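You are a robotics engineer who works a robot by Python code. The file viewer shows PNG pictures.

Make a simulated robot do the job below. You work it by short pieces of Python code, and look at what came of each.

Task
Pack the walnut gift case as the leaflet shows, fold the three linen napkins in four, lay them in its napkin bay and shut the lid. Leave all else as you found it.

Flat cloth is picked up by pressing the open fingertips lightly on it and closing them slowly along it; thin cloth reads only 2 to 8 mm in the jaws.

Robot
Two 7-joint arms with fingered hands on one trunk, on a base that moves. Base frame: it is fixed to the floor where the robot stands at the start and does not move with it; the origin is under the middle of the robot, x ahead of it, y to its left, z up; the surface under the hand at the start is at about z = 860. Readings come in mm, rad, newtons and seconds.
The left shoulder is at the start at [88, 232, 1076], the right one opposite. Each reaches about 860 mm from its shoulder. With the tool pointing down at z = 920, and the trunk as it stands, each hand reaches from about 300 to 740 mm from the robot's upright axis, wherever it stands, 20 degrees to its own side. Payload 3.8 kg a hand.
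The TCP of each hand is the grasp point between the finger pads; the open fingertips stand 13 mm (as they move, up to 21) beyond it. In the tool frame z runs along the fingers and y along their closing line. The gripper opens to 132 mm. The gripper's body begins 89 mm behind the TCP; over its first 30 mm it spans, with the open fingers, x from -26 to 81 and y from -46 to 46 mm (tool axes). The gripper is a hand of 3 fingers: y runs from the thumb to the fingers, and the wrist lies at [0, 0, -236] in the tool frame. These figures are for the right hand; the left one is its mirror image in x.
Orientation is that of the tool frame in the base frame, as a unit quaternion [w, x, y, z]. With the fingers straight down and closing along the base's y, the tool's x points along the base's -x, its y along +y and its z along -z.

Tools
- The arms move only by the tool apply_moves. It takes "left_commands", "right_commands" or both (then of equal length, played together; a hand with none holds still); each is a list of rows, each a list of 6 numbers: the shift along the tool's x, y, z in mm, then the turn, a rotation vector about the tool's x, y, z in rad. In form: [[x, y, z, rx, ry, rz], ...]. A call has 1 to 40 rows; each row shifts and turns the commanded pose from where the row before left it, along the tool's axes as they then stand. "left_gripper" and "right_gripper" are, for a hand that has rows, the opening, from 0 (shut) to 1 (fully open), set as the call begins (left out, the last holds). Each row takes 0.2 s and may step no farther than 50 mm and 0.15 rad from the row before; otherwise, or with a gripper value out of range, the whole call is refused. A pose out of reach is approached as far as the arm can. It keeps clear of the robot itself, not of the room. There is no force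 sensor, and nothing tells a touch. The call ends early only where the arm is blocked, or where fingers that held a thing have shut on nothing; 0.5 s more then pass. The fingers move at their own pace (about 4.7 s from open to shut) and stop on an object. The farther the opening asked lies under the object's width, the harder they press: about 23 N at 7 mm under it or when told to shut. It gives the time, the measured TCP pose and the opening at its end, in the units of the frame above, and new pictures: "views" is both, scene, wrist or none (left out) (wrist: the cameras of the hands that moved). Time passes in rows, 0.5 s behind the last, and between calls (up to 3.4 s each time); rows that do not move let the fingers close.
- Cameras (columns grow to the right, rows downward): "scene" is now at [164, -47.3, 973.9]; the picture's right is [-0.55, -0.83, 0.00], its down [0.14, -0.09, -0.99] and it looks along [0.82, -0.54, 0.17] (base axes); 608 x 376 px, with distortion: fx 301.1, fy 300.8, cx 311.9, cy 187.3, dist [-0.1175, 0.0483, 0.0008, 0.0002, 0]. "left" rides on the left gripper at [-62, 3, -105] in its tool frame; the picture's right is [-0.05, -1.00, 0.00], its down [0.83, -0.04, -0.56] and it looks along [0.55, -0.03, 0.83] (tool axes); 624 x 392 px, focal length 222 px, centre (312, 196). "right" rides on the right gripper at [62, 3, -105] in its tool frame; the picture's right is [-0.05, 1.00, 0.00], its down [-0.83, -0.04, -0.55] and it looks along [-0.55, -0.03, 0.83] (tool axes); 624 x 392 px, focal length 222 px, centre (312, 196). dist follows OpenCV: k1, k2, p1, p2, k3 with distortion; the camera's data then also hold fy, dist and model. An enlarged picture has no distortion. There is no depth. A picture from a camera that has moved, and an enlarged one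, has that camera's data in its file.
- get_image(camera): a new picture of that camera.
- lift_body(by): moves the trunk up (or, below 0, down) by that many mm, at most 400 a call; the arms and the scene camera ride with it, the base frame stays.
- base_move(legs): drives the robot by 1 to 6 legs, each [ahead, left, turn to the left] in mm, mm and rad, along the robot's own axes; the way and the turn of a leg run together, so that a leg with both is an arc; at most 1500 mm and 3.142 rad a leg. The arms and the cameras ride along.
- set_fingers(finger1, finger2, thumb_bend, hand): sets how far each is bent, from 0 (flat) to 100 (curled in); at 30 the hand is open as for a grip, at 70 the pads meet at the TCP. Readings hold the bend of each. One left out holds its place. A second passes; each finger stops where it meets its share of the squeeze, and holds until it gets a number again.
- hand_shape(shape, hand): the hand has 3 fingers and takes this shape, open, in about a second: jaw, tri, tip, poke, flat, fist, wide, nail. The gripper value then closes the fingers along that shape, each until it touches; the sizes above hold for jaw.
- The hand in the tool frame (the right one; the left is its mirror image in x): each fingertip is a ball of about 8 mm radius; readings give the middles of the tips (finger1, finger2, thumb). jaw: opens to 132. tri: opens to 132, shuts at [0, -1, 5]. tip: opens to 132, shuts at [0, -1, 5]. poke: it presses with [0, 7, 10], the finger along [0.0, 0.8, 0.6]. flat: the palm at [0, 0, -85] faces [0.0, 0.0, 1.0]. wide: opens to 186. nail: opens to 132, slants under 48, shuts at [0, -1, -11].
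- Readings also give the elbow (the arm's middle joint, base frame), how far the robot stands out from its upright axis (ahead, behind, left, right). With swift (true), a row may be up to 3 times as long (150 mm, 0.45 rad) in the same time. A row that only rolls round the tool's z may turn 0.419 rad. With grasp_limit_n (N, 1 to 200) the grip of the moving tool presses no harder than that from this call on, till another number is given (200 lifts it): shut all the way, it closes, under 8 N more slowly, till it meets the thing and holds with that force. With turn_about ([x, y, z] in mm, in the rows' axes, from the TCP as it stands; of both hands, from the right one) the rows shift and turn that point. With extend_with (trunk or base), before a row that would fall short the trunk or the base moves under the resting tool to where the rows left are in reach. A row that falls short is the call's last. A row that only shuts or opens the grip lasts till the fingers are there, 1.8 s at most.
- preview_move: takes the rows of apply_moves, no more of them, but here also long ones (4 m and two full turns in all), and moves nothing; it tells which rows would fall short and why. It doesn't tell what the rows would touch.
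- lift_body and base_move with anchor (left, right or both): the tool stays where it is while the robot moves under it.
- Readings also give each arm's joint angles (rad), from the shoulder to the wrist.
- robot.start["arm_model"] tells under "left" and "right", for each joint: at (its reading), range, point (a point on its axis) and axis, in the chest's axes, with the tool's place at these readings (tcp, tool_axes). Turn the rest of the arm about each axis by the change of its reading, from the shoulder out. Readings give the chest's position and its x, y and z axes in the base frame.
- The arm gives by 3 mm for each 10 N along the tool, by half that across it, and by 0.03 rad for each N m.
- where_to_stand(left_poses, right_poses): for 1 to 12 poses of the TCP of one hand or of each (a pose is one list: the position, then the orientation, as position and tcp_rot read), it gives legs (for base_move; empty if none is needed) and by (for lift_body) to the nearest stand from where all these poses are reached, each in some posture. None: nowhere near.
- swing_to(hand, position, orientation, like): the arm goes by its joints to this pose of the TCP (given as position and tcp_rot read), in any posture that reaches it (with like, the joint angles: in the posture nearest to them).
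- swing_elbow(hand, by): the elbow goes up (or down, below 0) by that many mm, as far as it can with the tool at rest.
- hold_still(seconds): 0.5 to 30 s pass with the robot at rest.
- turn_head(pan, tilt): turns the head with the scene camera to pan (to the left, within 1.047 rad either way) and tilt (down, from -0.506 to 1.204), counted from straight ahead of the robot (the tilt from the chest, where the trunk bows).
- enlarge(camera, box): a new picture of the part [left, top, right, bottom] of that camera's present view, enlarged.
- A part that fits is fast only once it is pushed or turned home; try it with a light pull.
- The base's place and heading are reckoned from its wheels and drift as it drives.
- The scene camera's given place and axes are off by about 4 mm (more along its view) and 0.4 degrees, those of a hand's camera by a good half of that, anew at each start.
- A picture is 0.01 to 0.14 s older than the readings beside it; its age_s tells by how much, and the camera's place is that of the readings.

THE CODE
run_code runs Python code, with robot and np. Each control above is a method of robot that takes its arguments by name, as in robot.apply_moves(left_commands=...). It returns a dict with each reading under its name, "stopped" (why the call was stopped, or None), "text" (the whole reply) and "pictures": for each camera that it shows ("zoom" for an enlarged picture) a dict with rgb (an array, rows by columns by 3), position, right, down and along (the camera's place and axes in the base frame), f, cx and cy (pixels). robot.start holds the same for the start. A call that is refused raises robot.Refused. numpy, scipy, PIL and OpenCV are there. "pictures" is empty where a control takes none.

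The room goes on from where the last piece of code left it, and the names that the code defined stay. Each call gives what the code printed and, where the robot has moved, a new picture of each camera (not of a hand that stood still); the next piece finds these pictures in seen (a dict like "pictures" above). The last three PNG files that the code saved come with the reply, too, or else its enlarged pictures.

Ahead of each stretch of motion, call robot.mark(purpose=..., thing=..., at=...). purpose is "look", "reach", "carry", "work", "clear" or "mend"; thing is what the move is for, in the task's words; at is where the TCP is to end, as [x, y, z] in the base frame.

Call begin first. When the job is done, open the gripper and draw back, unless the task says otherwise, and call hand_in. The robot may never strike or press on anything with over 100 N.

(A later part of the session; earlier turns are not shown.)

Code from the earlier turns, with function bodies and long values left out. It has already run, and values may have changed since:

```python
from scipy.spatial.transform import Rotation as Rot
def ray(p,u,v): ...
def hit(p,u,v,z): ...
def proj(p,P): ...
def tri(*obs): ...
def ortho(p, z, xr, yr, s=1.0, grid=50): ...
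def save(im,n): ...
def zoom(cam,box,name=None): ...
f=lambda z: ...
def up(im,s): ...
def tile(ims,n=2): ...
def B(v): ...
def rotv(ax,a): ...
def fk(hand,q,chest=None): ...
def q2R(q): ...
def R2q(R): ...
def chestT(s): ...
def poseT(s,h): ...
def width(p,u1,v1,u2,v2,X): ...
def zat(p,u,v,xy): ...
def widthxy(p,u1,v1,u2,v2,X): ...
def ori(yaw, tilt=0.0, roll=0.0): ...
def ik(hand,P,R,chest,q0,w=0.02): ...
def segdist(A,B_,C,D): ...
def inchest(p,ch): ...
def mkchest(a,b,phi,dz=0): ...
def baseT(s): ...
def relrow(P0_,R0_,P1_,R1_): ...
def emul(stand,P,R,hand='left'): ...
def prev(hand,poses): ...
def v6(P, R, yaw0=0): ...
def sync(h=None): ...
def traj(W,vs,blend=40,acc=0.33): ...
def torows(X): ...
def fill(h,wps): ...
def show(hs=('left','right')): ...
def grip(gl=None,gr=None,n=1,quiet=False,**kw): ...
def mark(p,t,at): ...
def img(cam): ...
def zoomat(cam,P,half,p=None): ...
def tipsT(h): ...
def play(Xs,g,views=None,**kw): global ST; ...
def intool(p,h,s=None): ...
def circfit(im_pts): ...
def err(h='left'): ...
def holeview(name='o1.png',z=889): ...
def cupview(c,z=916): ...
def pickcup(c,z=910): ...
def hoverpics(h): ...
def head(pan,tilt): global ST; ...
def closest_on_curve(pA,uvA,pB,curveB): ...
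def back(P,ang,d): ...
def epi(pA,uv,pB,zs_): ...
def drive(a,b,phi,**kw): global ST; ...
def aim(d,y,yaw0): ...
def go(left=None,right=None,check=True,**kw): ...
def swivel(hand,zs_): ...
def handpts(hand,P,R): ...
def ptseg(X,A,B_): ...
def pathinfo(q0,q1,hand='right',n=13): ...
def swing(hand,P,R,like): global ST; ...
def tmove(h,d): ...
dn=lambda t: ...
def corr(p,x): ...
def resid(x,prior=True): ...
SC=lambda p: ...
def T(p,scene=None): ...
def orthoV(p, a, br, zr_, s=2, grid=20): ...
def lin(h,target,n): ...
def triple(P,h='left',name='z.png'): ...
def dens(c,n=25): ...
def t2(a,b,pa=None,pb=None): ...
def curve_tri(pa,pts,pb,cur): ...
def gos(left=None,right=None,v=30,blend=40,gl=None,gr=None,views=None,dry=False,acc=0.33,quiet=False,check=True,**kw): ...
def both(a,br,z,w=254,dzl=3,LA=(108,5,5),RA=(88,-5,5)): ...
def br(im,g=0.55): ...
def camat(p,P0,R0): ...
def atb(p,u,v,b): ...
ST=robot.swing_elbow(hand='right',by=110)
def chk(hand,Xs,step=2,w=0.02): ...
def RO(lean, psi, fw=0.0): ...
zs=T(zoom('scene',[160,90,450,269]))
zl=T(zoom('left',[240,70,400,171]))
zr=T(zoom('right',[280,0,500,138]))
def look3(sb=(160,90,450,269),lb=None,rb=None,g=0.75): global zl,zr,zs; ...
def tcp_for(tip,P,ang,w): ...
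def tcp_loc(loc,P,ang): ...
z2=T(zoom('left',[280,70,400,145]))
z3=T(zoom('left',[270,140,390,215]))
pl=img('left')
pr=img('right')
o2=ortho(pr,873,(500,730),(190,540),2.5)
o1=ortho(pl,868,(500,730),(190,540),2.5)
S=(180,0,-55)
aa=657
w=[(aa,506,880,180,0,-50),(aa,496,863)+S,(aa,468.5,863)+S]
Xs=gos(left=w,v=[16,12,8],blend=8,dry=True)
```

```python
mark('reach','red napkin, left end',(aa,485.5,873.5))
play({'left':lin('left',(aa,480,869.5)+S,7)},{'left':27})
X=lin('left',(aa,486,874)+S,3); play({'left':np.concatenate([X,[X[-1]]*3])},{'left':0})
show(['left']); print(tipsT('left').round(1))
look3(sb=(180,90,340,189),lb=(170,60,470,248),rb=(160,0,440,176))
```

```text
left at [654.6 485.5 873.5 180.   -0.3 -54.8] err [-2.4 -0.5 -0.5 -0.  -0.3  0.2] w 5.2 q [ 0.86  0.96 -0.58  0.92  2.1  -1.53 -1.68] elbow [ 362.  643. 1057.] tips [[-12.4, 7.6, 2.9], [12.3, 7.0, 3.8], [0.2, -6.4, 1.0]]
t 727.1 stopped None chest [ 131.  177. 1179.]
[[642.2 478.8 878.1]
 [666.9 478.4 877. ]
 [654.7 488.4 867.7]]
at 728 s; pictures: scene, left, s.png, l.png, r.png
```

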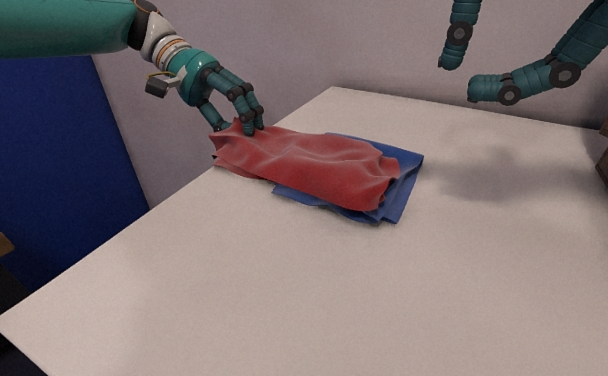

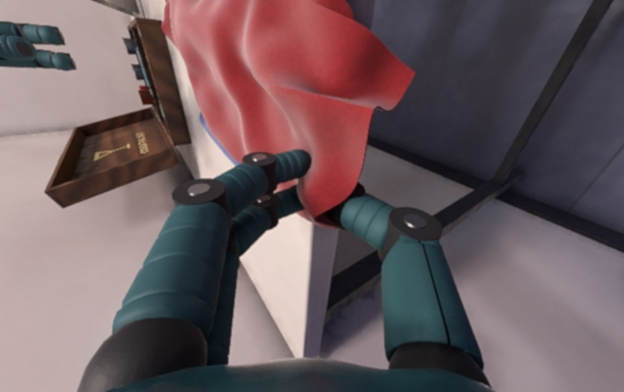

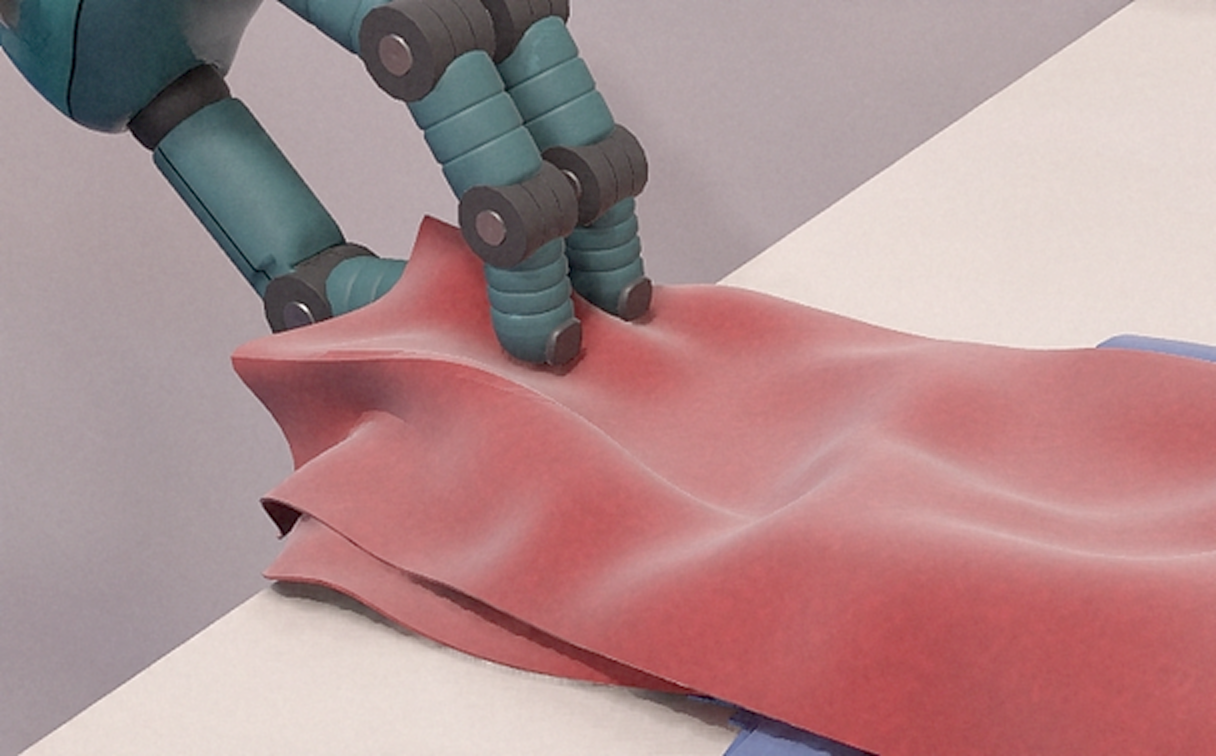

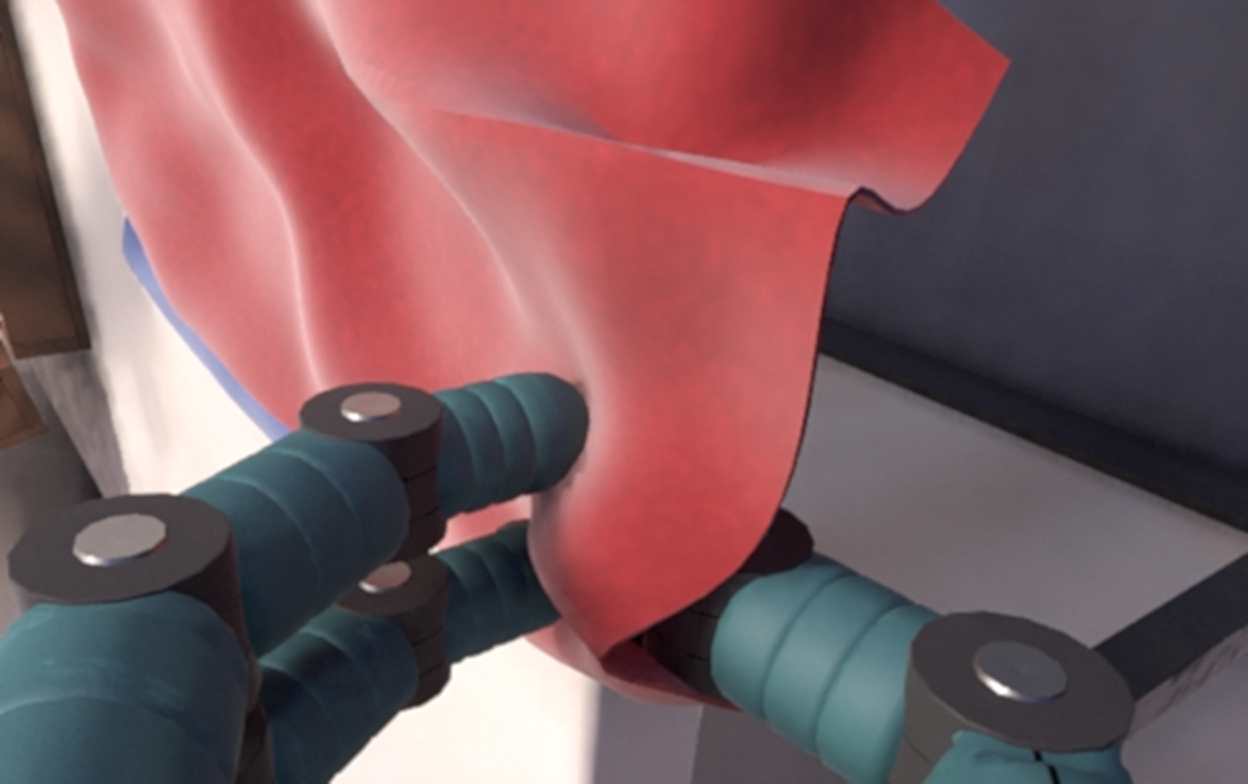

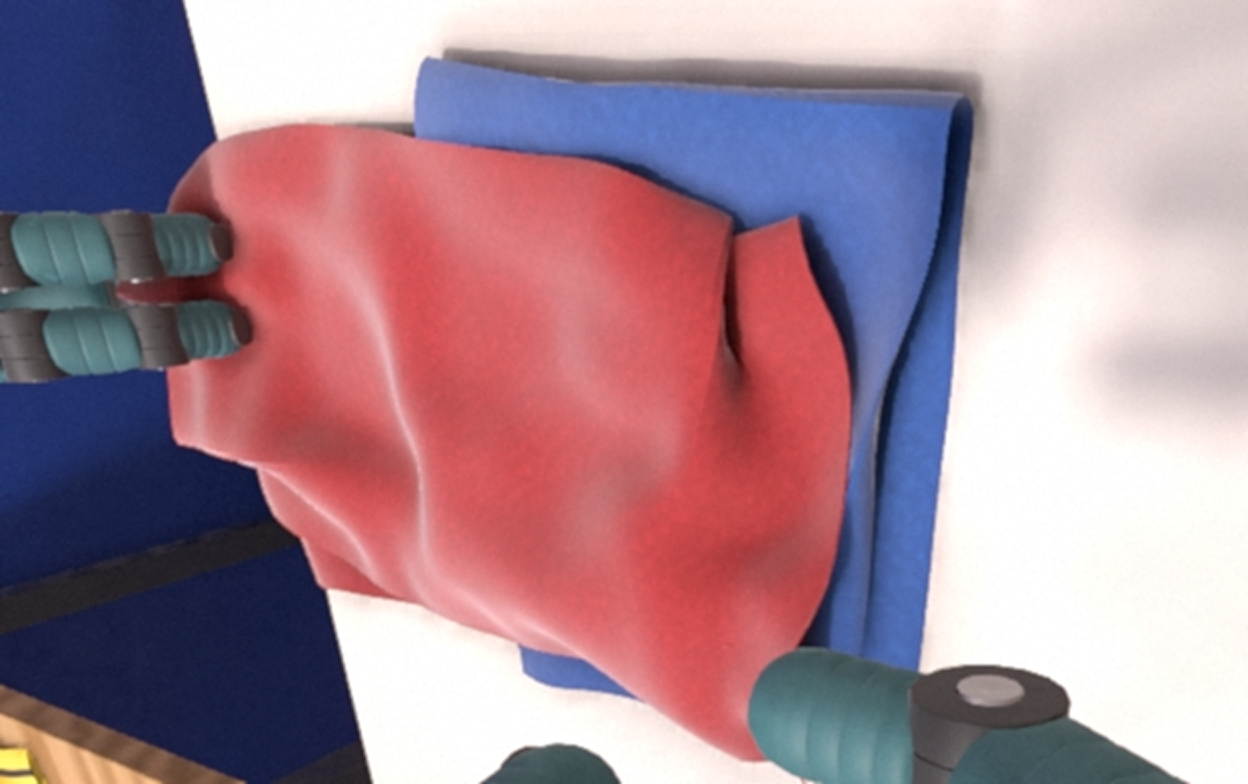

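```python
u=np.array([0.991,-0.131,0]); R0=ori(180,0,-55)
def turned(deg):
    for sgn in (1,-1):
        Rm=Rot.from_rotvec(u*np.radians(sgn*deg)).as_matrix()@R0
        a6=v6(np.zeros(3),Rm,180)
        if a6[5]>-55 or deg==0: return tuple(a6[3:])
lw=[(656,479,915)+turned(7),(652,446,957)+turned(23),(647,393,975)+turned(43),(642,336,958)+turned(61),(638,296,926)+turned(70),(637,283,906)+turned(73)]
print(np.round(lw))
RP=(-180,0,42)
rw=[(604,185,1008,-180,0,36),(603,140,1022,-180,0,38),(602,100,1034,-180,0,40),(600,75,1040,-180,0,42),(600,70,1040)+RP,(600,70,1040)+RP]
Xs=gos(left=lw,right=rw,v=16,blend=18,dry=True); chk('left',Xs['left'],4); chk('right',Xs['right'],5)
```

```text
[[656. 479. 915. 180.   1. -48.]
 [652. 446. 957. 179.   3. -32.]
 [647. 393. 975. 178.   5. -12.]
 [642. 336. 958. 176.   7.   6.]
 [638. 296. 926. 175.   7.  15.]
 [637. 283. 906. 175.   7.  18.]]
25 rows: every row is in reach
left 
[657. 486. 874. 180.   0. -55.] [ 0.87  0.95 -0.58  0.91  2.1  -1.53 -1.69] 0.0 elbow [ 364.  641. 1057.] leaf 798
[655. 472. 923. 180.   1. -45.] [ 0.9   1.08 -0.59  1.22  2.01 -1.45 -1.44] 0.0 elbow [ 354.  665. 1090.] leaf 777
[652. 446. 955. 179.   3. -32.] [ 1.01  1.13 -0.65  1.46  1.84 -1.44 -1.17] 0.0 elbow [ 362.  668. 1120.] leaf 743
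[649. 412. 968. 179.   4. -19.] [ 1.14  1.1  -0.75  1.61  1.64 -1.5  -0.92] 0.0 elbow [ 387.  651. 1138.] leaf 708
[645. 375. 970. 177.   6.  -7.] [ 1.28  0.99 -0.87  1.7   1.46 -1.61 -0.71] 0.0 elbow [ 421.  617. 1149.] leaf 666
[642. 333. 955. 176.   7.   6.] [ 1.39  0.82 -1.02  1.69  1.3  -1.74 -0.54] 0.0 elbow [ 456.  562. 1151.] leaf 587
[637. 287. 912. 175.   7.  17.] [ 1.44  0.6  -1.18  1.59  1.16 -1.81 -0.43] 0.0 elbow [ 480.  494. 1135.] leaf 495
[637. 283. 906. 175.   7.  18.] [ 1.44  0.57 -1.19  1.57  1.15 -1.81 -0.42] 0.0 elbow [ 481.  487. 1132.] leaf 487
[ 605.  210. 1000. -180.    0.   35.] [ 1.99  0.87 -1.84  1.73  2.34 -0.63  2.42] 0.0 elbow [ 463. -163. 1307.] leaf 210
[ 604.  167. 1014. -180.    0.   37.] [ 1.96  1.01 -1.81  1.79  2.36 -0.67  2.34] 0.0 elbow [ 444. -206. 1305.] leaf 191
[ 603.  127. 1026. -180.    0.   39.] [ 1.92  1.14 -1.78  1.82  2.4  -0.72  2.24] 0.0 elbow [ 423. -242. 1301.] leaf 174
[ 602.   97. 1035. -180.    0.   40.] [ 1.89  1.23 -1.75  1.83  2.44 -0.77  2.16] 0.0 elbow [ 405. -266. 1296.] leaf 162
[ 600.   75. 1040. -180.    0.   42.] [ 1.86  1.3  -1.73  1.84  2.48 -0.8   2.09] 0.0 elbow [ 391. -282. 1292.] leaf 151
[ 600.   70. 1040. -180.    0.   42.] [ 1.85  1.31 -1.73  1.84  2.48 -0.81  2.07] 0.0 elbow [ 388. -285. 1291.] leaf 149
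[ 600.   70. 1040. -180.    0.   42.] [ 1.85  1.31 -1.73  1.84  2.48 -0.81  2.07] 0.0 elbow [ 388. -285. 1291.] leaf 149
at 732 s; pictures: scene
```

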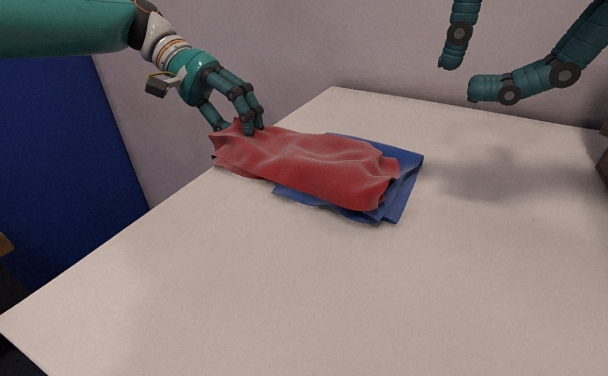

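```python
mark('work','red napkin, second fold',lw[-1])
gos(left=lw[:4],right=rw[:3]+[rw[4]],v=18,blend=18)
look3(sb=(200,20,480,193),lb=(100,0,520,264),rb=(130,0,410,176))
```

```text
left at [640.1 336.  957.2 176.3   6.4   5.8] err [-1.9 -0.  -0.8  0.1 -0.2  0.1] w 4.4 q [ 1.41  0.84 -1.04  1.7   1.33 -1.72 -0.54] elbow [ 455.  566. 1158.] tips [[-12.9, 5.2, 2.9], [12.3, 7.0, 3.8], [0.7, -5.0, 1.1]]
right at [ 599.5   71.1 1040.3 -180.1    0.2   42. ] err [-0.5  1.1  0.3 -0.1  0.2 -0. ] w 15.5 q [ 1.84  1.31 -1.72  1.84  2.47 -0.81  2.08] elbow [ 388. -285. 1291.] tips [[11.6, 15.7, 4.8], [-12.0, 15.7, 5.4], [0.4, -17.2, 3.9]]
t 737.0 stopped None chest [ 131.  177. 1179.]
at 737 s; pictures: scene, right, left, s.png, l.png, r.png
```

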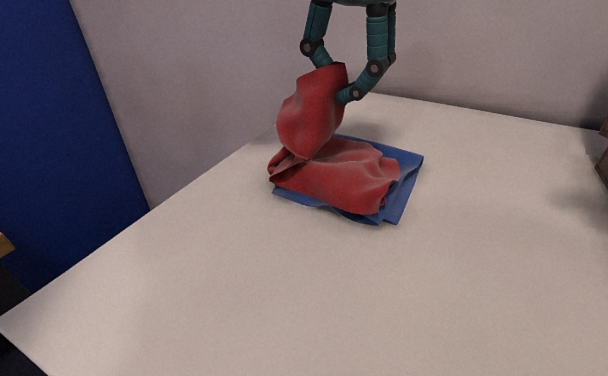

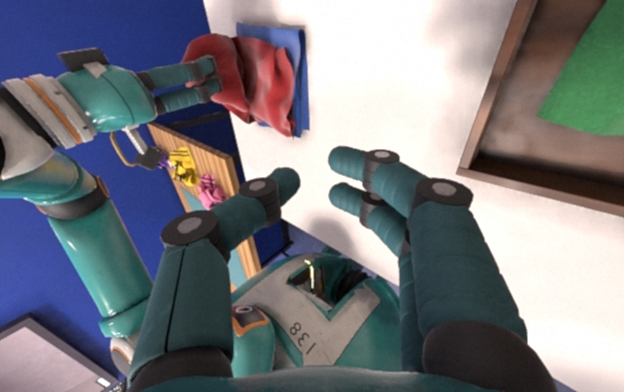

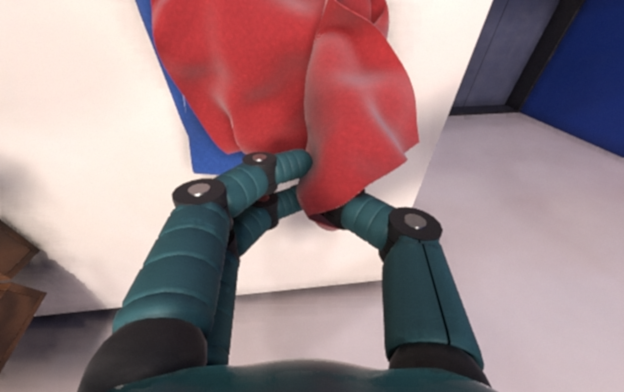

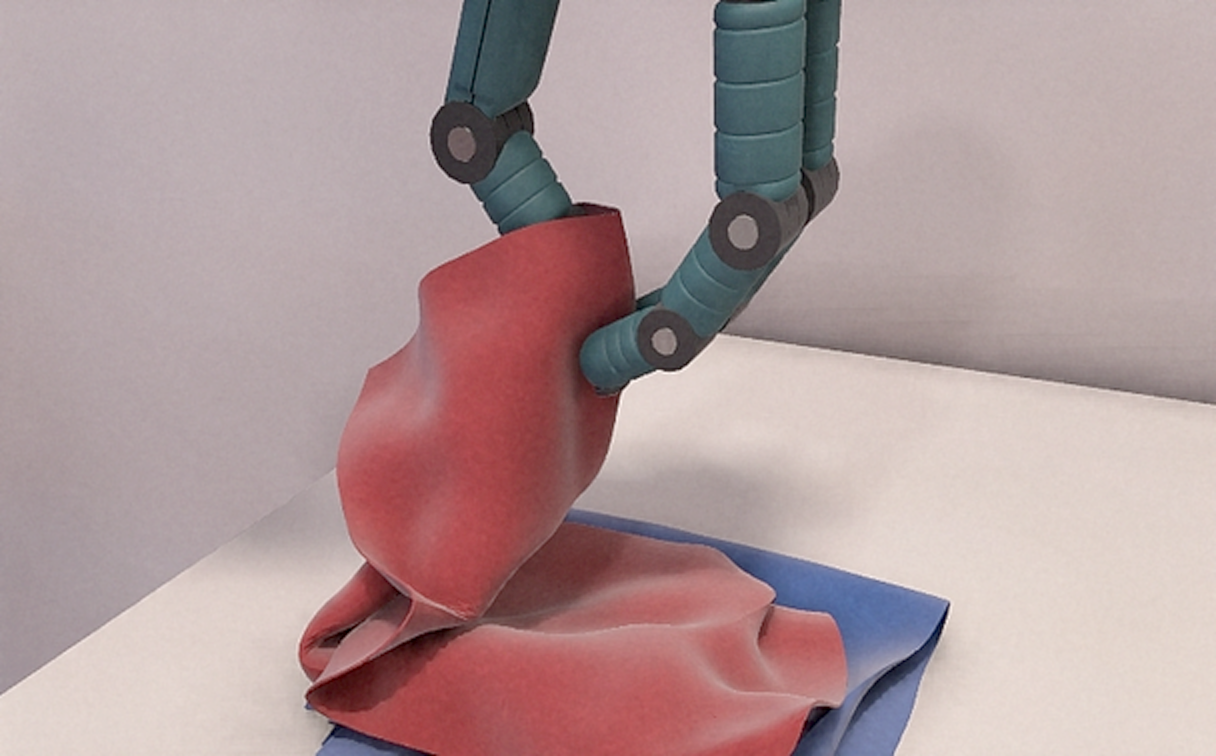

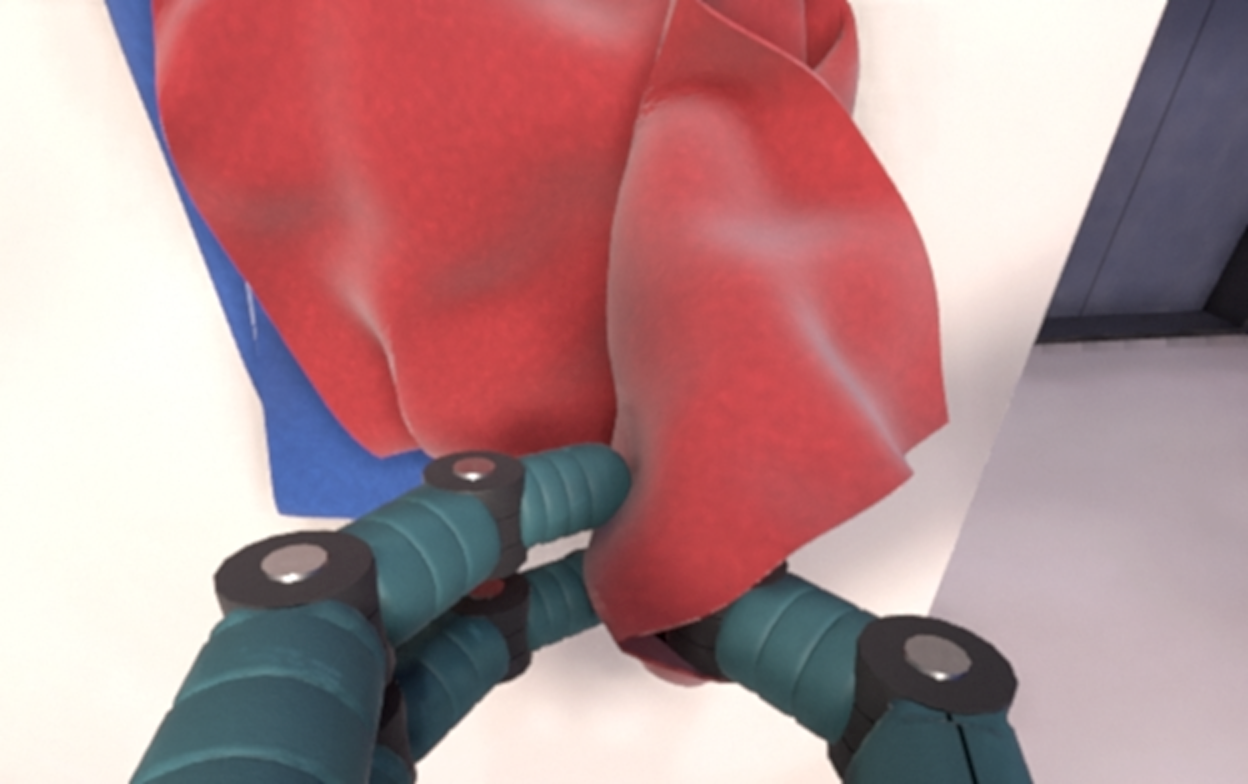

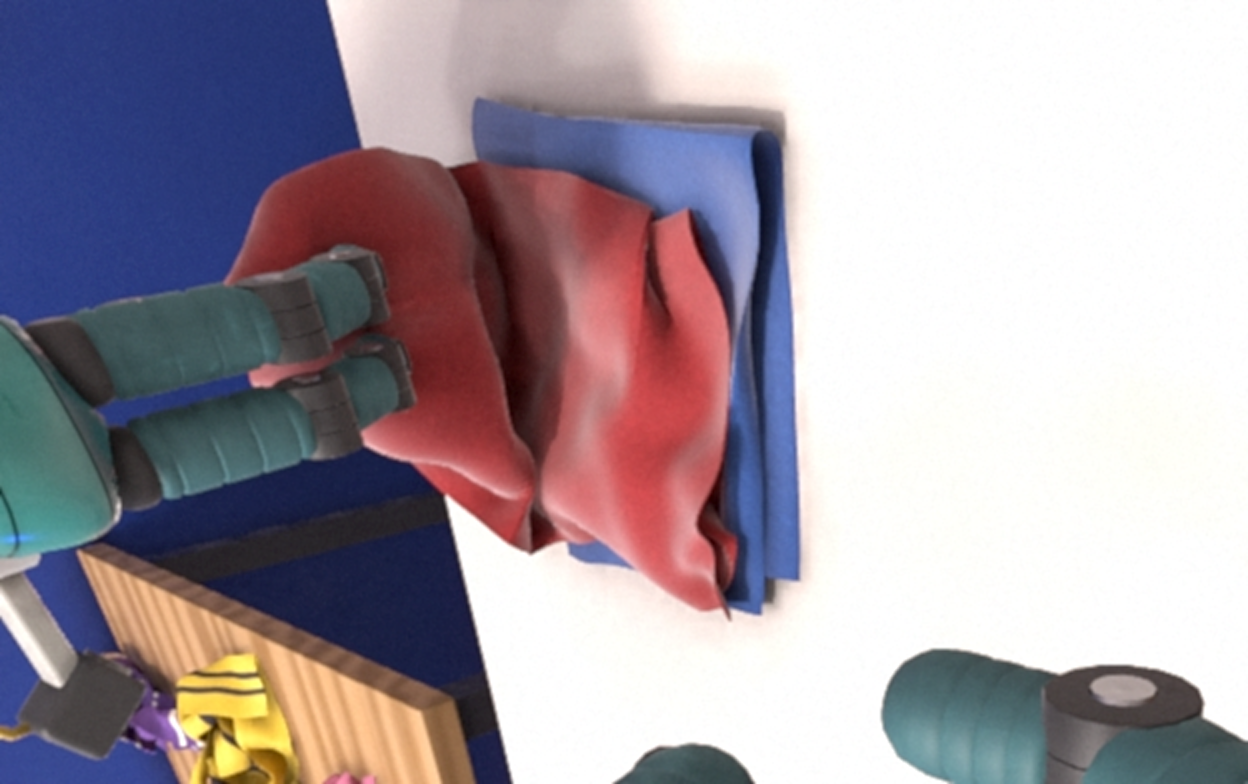

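```python
print('apex',t2((620,210),(622,640),zs,zl),'crest',t2((425,275),(912,472),zs,zl),'D',t2((370,370),(947,421),zs,zl))
ch=[(947,421),(938,300),(900,190),(860,125),(820,75),(680,0)]
curve_tri(zs,[(345,430),(338,470),(355,545),(390,583),(410,597)],zl,ch)
print('belly',t2((478,617),(645,108),zs,zl),t2((478,617),(530,495),zs,zr),'spine near',t2((308,700),(530,550),zs,zr))
print('far wing',t2((700,684),(232,275),zl,zr))
ch=chestT(ST); q0=np.array(ST['left_joint angles'])
print([j['range'] for j in robot.start['arm_model']['left']['joints']] if 'joints' in robot.start['arm_model']['left'] else robot.start['arm_model']['left'].keys())
for ang in [(215,0,18),(215,10,25),(230,10,20),(230,20,25),(210,15,35),(195,10,35),(180,10,35),(180,15,45)]:
    q,e,er=ik('left',np.array([637,283,908.]),ori(*ang),ch,q0.copy(),0.02); print(ang,q.round(2),round(e,1),np.round(er,3),fk('left',q,ch)[2][3].round(0))
```

```text
apex (array([634.68, 333.39, 986.96]), [0.0, 0.0]) crest (array([620.38, 380.95, 968.98]), [0.7, 0.7]) D (array([628.94, 404.86, 937.1 ]), [1.0, 1.0])
(345, 430) [611. 403. 926.] 1.1
(338, 470) [614. 409. 912.] 0.2
(355, 545) [581. 384. 907.] 0.0
(390, 583) [571. 368. 904.] 0.2
(410, 597) [568. 360. 904.] 0.1
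belly (array([580.33, 346.54, 894.94]), [0.1, 0.1]) (array([578.68, 346.1 , 896.52]), [0.6, 0.6]) spine near (array([548.34, 381.58, 878.79]), [1.2, 1.2])
far wing (array([655.88, 347.8 , 979.34]), [0.8, 0.8])
dict_keys(['at', 'range', 'point', 'axis', 'slides', 'tcp', 'tool_axes'])
(215, 0, 18) [ 1.47  0.47 -1.13  1.19  1.36 -1.91  0.01] 0.0 0.0 [ 486.  452. 1132.]
(215, 10, 25) [ 1.51  0.38 -1.2   1.16  1.25 -1.99  0.09] 0.0 0.0 [ 488.  422. 1133.]
(230, 10, 20) [ 1.48  0.42 -1.14  1.16  1.29 -1.96  0.31] 0.0 0.0 [ 487.  435. 1130.]
(230, 20, 25) [ 1.55  0.33 -1.28  1.08  1.26 -2.01  0.38] 0.0 0.0 [ 489.  402. 1140.]
(210, 15, 35) [ 1.6   0.27 -1.41  1.01  1.3  -2.01  0.05] 0.0 0.0 [ 489.  379. 1149.]
(195, 10, 35) [ 1.57  0.33 -1.36  1.17  1.21 -2.01 -0.16] 0.0 0.0 [ 490.  398. 1143.]
(180, 10, 35) [ 1.54  0.39 -1.35  1.37  1.1  -1.99 -0.29] 0.0 0.0 [ 489.  421. 1140.]
(180, 15, 45) [ 1.62  0.29 -1.53  1.28  1.13 -2.01 -0.19] 0.0 0.0 [ 490.  384. 1152.]
at 737 s; pictures: none, as the robot has not moved
```

```python
w=[(640,322,957,215,4,6),(638,308,950,258,0,5)]
Xs=gos(left=w,v=12,blend=10,dry=True); chk('left',Xs['left'],5)
mark('work','red napkin, second fold',w[-1])
gos(left=w,v=12,blend=10)
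look3(sb=(220,40,480,201),lb=(100,0,520,264),rb=(130,0,410,176))
```

```text
36 rows: every row is in reach
left 
[642. 336. 958. 176.   7.   6.] [ 1.41  0.83 -1.04  1.69  1.33 -1.72 -0.55] 0.0 elbow [ 455.  565. 1158.] leaf 592
[641. 332. 958. 187.   6.   6.] [ 1.42  0.8  -1.04  1.65  1.33 -1.76 -0.37] 0.0 elbow [ 459.  556. 1157.] leaf 586
[641. 328. 957. 198.   5.   6.] [ 1.42  0.77 -1.03  1.61  1.35 -1.79 -0.18] 0.0 elbow [ 464.  546. 1155.] leaf 581
[640. 324. 957. 210.   4.   6.] [ 1.43  0.74 -1.02  1.56  1.36 -1.82  0.  ] 0.0 elbow [ 467.  537. 1152.] leaf 578
[640. 320. 956. 222.   3.   6.] [ 1.42  0.72 -1.01  1.52  1.38 -1.83  0.19] 0.0 elbow [ 469.  532. 1149.] leaf 579
[639. 316. 954. 233.   2.   5.] [ 1.41  0.7  -0.99  1.49  1.39 -1.84  0.37] 0.0 elbow [ 469.  529. 1145.] leaf 582
[639. 312. 952. 245.   1.   5.] [ 1.4   0.7  -0.96  1.47  1.4  -1.84  0.56] 0.0 elbow [ 469.  528. 1140.] leaf 585
[638. 308. 950. 257.   0.   5.] [ 1.38  0.69 -0.94  1.46  1.41 -1.83  0.75] 0.0 elbow [ 468.  529. 1135.] leaf 588
[638. 308. 950. 258.   0.   5.] [ 1.38  0.69 -0.94  1.46  1.42 -1.83  0.77] 0.0 elbow [ 468.  529. 1134.] leaf 588
left at [635.5 307.8 948.5 258.1   0.1   5.5] err [-2.5 -0.2 -1.5  0.1  0.1  0.5] w 4.4 q [ 1.43  0.73 -1.04  1.47  1.49 -1.76  0.78] elbow [ 469.  533. 1151.] tips [[-12.9, 5.2, 2.9], [12.4, 5.1, 4.0], [0.7, -5.0, 1.1]]
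t 744.9 stopped None chest [ 131.  177. 1179.]
at 745 s; pictures: scene, left, s.png, l.png, r.png
```

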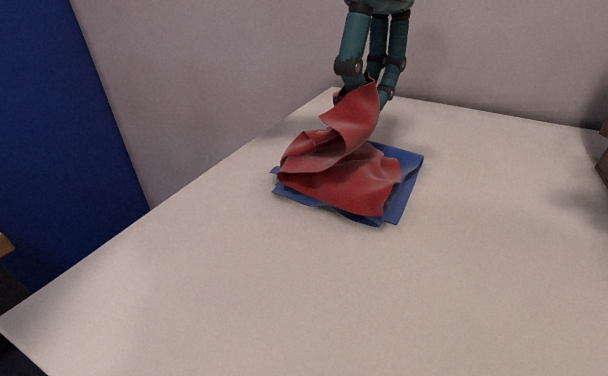

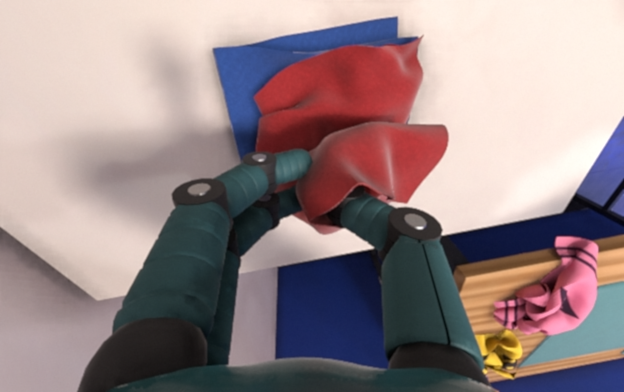

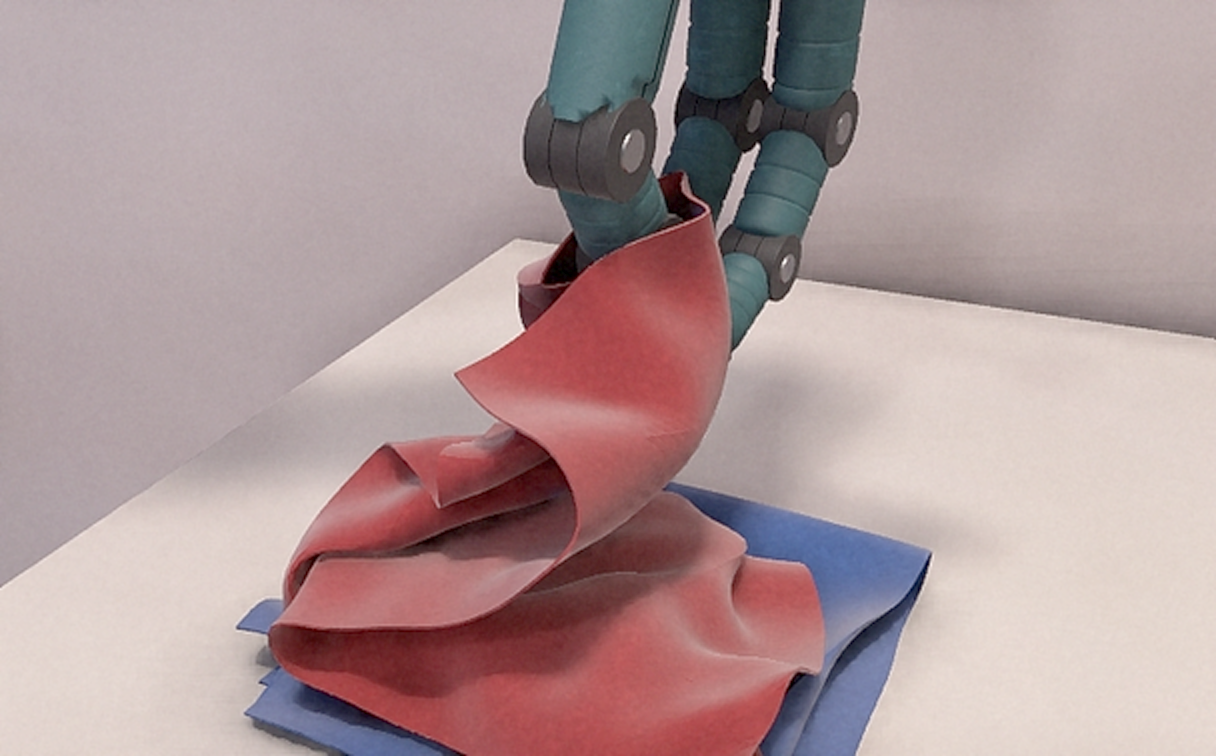

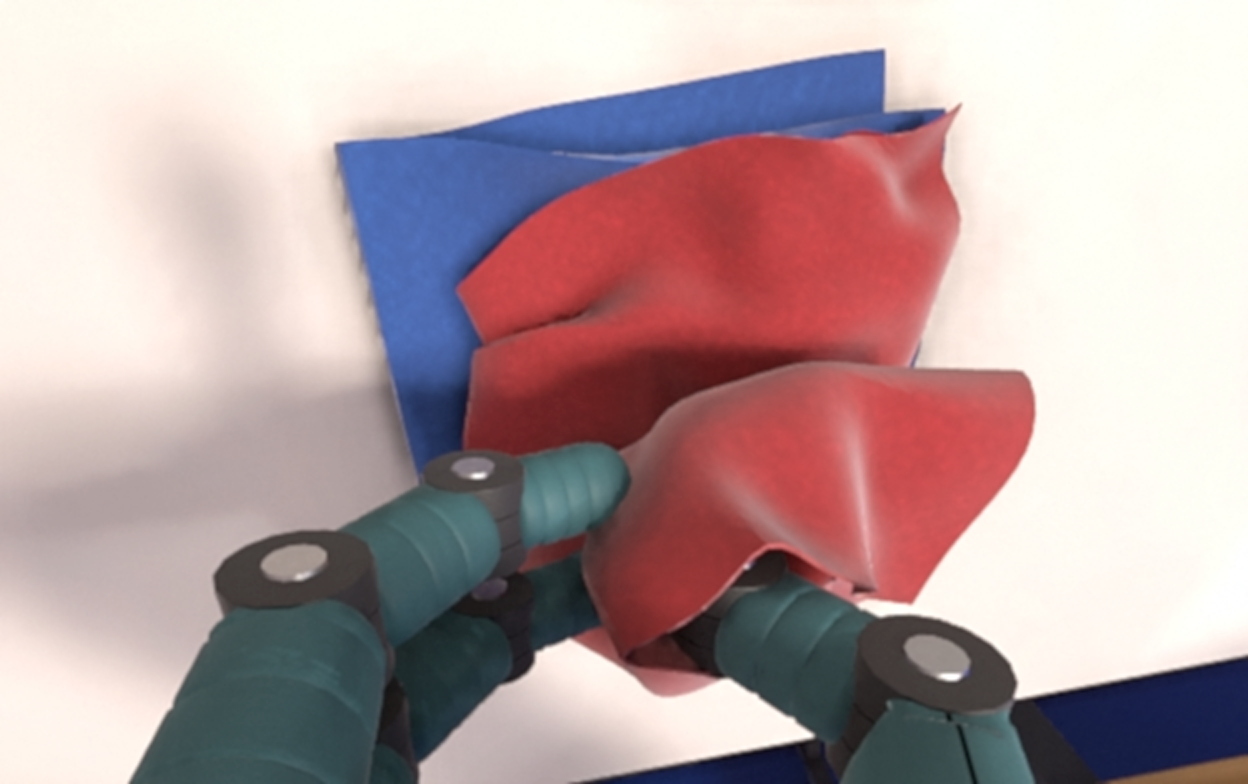

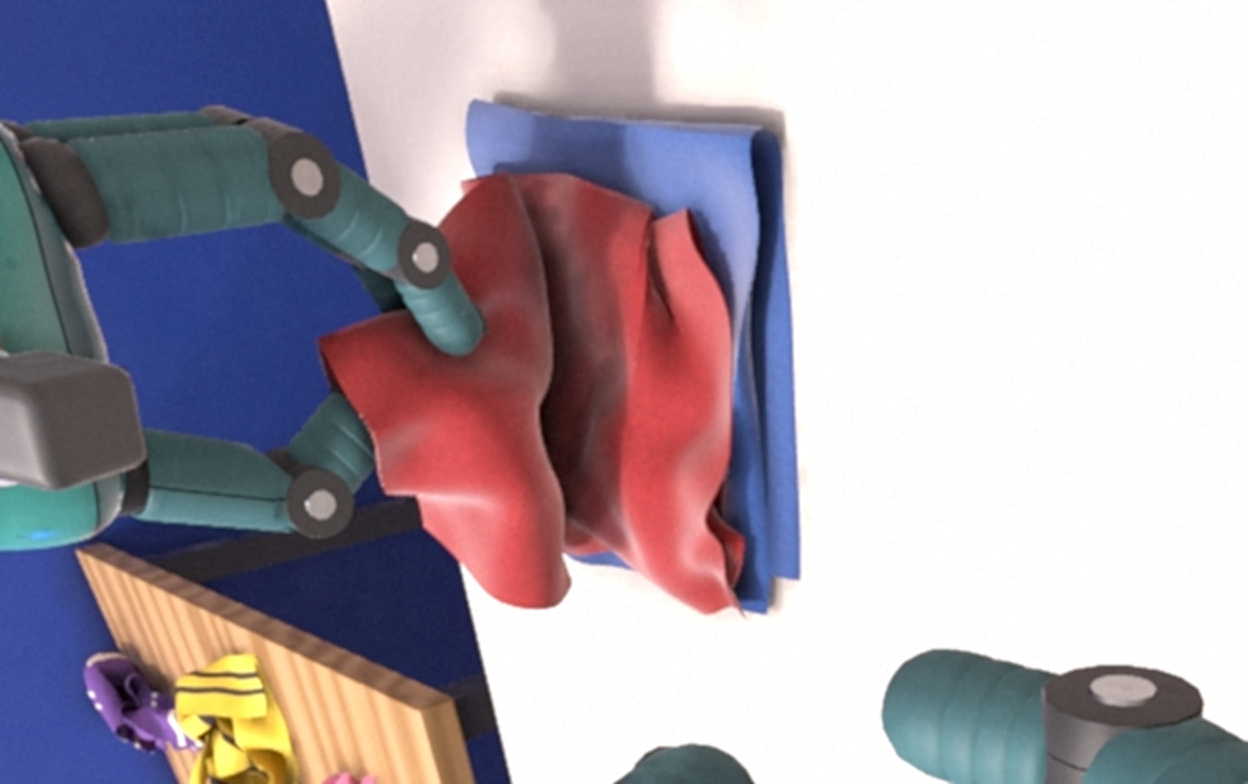

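```python
print('D',t2((456,375),(915,600),zs,zl),'hem',t2((575,500),(1025,375),zs,zl),t2((575,520),(565,590),zs,zr))
print('spine near',[hit(zs,275/2,630/2,z).round(0) for z in (875,885)],'C?',[hit(zs,438/2,505/2,z).round(0) for z in (895,905,915)])
def LO(lean,yaw,back=0.):
    # left tool: wrist leans to the right by lean and toward the robot by back; yaw as for an upright tool
    z=np.array([np.sin(np.radians(back)),np.sin(np.radians(lean)),0.]); z[2]=-np.sqrt(1-z@z)
    ax=np.cross([0,0,-1.],z); n=np.linalg.norm(ax); Rl=Rot.from_rotvec(ax/n*np.arcsin(n)).as_matrix() if n>1e-9 else np.eye(3)
    return tuple(v6(np.zeros(3),Rl@ori(yaw,0,0),yaw)[3:])
ch=chestT(ST); q0=np.array(ST['left_joint angles'])
for P,par in [((638,290,925),(25,258,5)),((638,280,908),(40,258,10)),((638,280,908),(45,258,15)),((638,277,905),(40,220,12)),((638,277,905),(40,190,12)),((638,277,905),(45,190,15))]:
    ang=LO(*par); q,e,er=ik('left',np.array(P,float),ori(*ang),ch,q0.copy(),0.02); J=fk('left',q,ch)[2]; print(par,np.round(ang),q.round(2),round(e,1),np.round(er,3),J[3].round(0),J[5].round(0))
print(robot.start['arm_model']['left']['range'])
```

```text
D (array([579.56, 336.62, 946.33]), [0.6, 0.6]) hem (array([556.44, 297.88, 934.69]), [1.7, 1.7]) (array([558.87, 297.85, 925.56]), [4.4, 4.4])
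spine near [array([567., 382., 875.]), array([554., 373., 885.])] C? [array([612., 357., 895.]), array([595., 349., 905.]), array([578., 341., 915.])]
(25, 258, 5) [258.  26.   0.] [ 1.54  0.52 -1.28  1.45  1.23 -1.9   0.98] 0.0 0.0 [ 489.  460. 1156.] [ 617.  190. 1138.]
(40, 258, 10) [259.  42.  -3.] [ 1.58  0.34 -1.44  1.33  1.11 -1.99  1.04] 0.0 0.0 [ 490.  401. 1146.] [ 597.  128. 1084.]
(45, 258, 15) [262.  48.  -9.] [ 1.61  0.3  -1.55  1.34  1.07 -2.01  1.12] 0.0 0.0 [ 490.  386. 1151.] [ 577.  113. 1064.]
(40, 220, 12) [212.  35.  26.] [ 1.62  0.34 -1.52  1.35  1.15 -1.94  0.44] 0.0 0.0 [ 492.  397. 1158.] [ 589.  125. 1079.]
(40, 190, 12) [183.  18.  39.] [ 1.65  0.34 -1.56  1.35  1.19 -1.91 -0.07] 0.0 0.0 [ 492.  394. 1166.] [ 589.  125. 1079.]
(45, 190, 15) [181.  22.  45.] [ 1.67  0.28 -1.63  1.33  1.15 -1.95 -0.04] 0.0 0.0 [ 491.  377. 1165.] [ 577.  110. 1061.]
[[-1.15192, 2.96706], [-0.40143, 2.56563], [-2.56563, 2.56563], [0.03491, 2.51327], [-2.86234, 2.86234], [-2.00713, 2.00713], [-3.00197, 3.00197]]
at 745 s; pictures: none, as the robot has not moved
```

```python
lw=[(638,300,942)+LO(12,258,3),(638,290,928)+LO(28,256,8),(638,279,910)+LO(42,252,13)]
rw=[(604,0,1062,-180,0,33),(608,-70,1080,-180,0,24),(610,-110,1088,-180,0,18)]
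Xs=gos(left=lw,right=rw,v=24,blend=15,dry=True); chk('left',Xs['left'],4); chk('right',Xs['right'],4)
```

```text
12 rows: every row is in reach
left 
[638. 308. 950. 258.   0.   5.] [ 1.43  0.73 -1.04  1.46  1.49 -1.76  0.78] 0.0 elbow [ 469.  533. 1152.] leaf 588
[638. 300. 942. 258.  12.  -0.] [ 1.49  0.66 -1.14  1.54  1.33 -1.8   0.92] 0.0 elbow [ 478.  510. 1158.] leaf 531
[638. 289. 926. 256.  31.  -1.] [ 1.56  0.49 -1.33  1.47  1.18 -1.93  0.99] 0.0 elbow [ 490.  449. 1158.] leaf 448
[638. 279. 910. 252.  45.  -1.] [ 1.59  0.32 -1.48  1.35  1.08 -2.01  0.98] 0.0 elbow [ 490.  396. 1148.] leaf 396
[638. 279. 910. 252.  45.  -1.] [ 1.59  0.32 -1.48  1.35  1.08 -2.01  0.98] 0.0 elbow [ 490.  396. 1148.] leaf 396
[ 600.   70. 1040. -180.    0.   42.] [ 1.84  1.31 -1.71  1.84  2.48 -0.82  2.08] 0.0 elbow [ 388. -285. 1290.] leaf 149
[ 604.    1. 1062. -180.    0.   33.] [ 1.93  1.39 -1.75  1.78  2.4  -1.03  2.09] 0.0 elbow [ 363. -299. 1309.] leaf 169
[ 608.  -73. 1081. -180.    0.   23.] [ 2.01  1.45 -1.78  1.69  2.31 -1.25  2.07] 0.0 elbow [ 344. -306. 1320.] leaf 188
[ 610. -110. 1088. -180.    0.   18.] [ 2.04  1.47 -1.8   1.65  2.24 -1.34  2.05] 0.0 elbow [ 339. -308. 1325.] leaf 180
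[ 610. -110. 1088. -180.    0.   18.] [ 2.04  1.47 -1.8   1.65  2.24 -1.34  2.05] 0.0 elbow [ 339. -308. 1325.] leaf 180
at 745 s; pictures: scene
```

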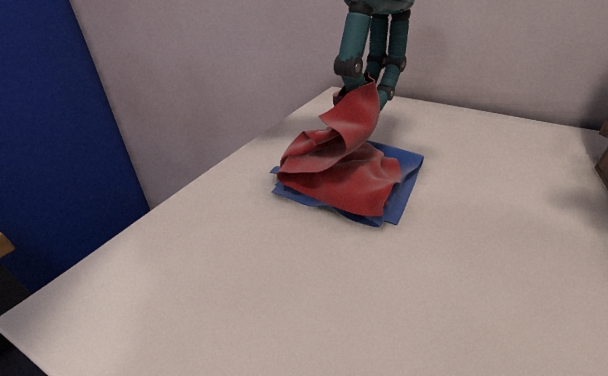

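```python
lw[-1]=(638,279,910)+LO(40,250,14)
mark('work','red napkin, second fold',lw[-1])
gos(left=lw,right=rw,v=22,blend=15)
look3(sb=(240,90,500,251),lb=(60,0,560,314),rb=(100,0,380,176))
```

```text
left at [635.9 279.4 908.5 250.1  43.3  -0.3] err [-2.1  0.4 -1.5 -0.2 -0.1  0.3] w 4.4 q [ 1.78  0.34 -1.74  1.4   1.34 -1.78  1.05] elbow [ 493.  385. 1204.] tips [[-12.9, 5.2, 2.9], [12.4, 5.1, 4.0], [0.7, -5.0, 1.1]]
right at [ 608.9 -109.6 1087.1 -180.1    0.1   18.4] err [-1.1  0.4 -0.9 -0.1  0.1  0.4] w 15.5 q [ 2.05  1.48 -1.82  1.65  2.25 -1.33  2.05] elbow [ 337. -309. 1326.] tips [[11.6, 15.7, 4.8], [-12.0, 15.7, 5.4], [0.4, -17.2, 3.9]]
t 747.9 stopped None chest [ 131.  177. 1179.]
at 748 s; pictures: scene, right, left, s.png, l.png, r.png
```

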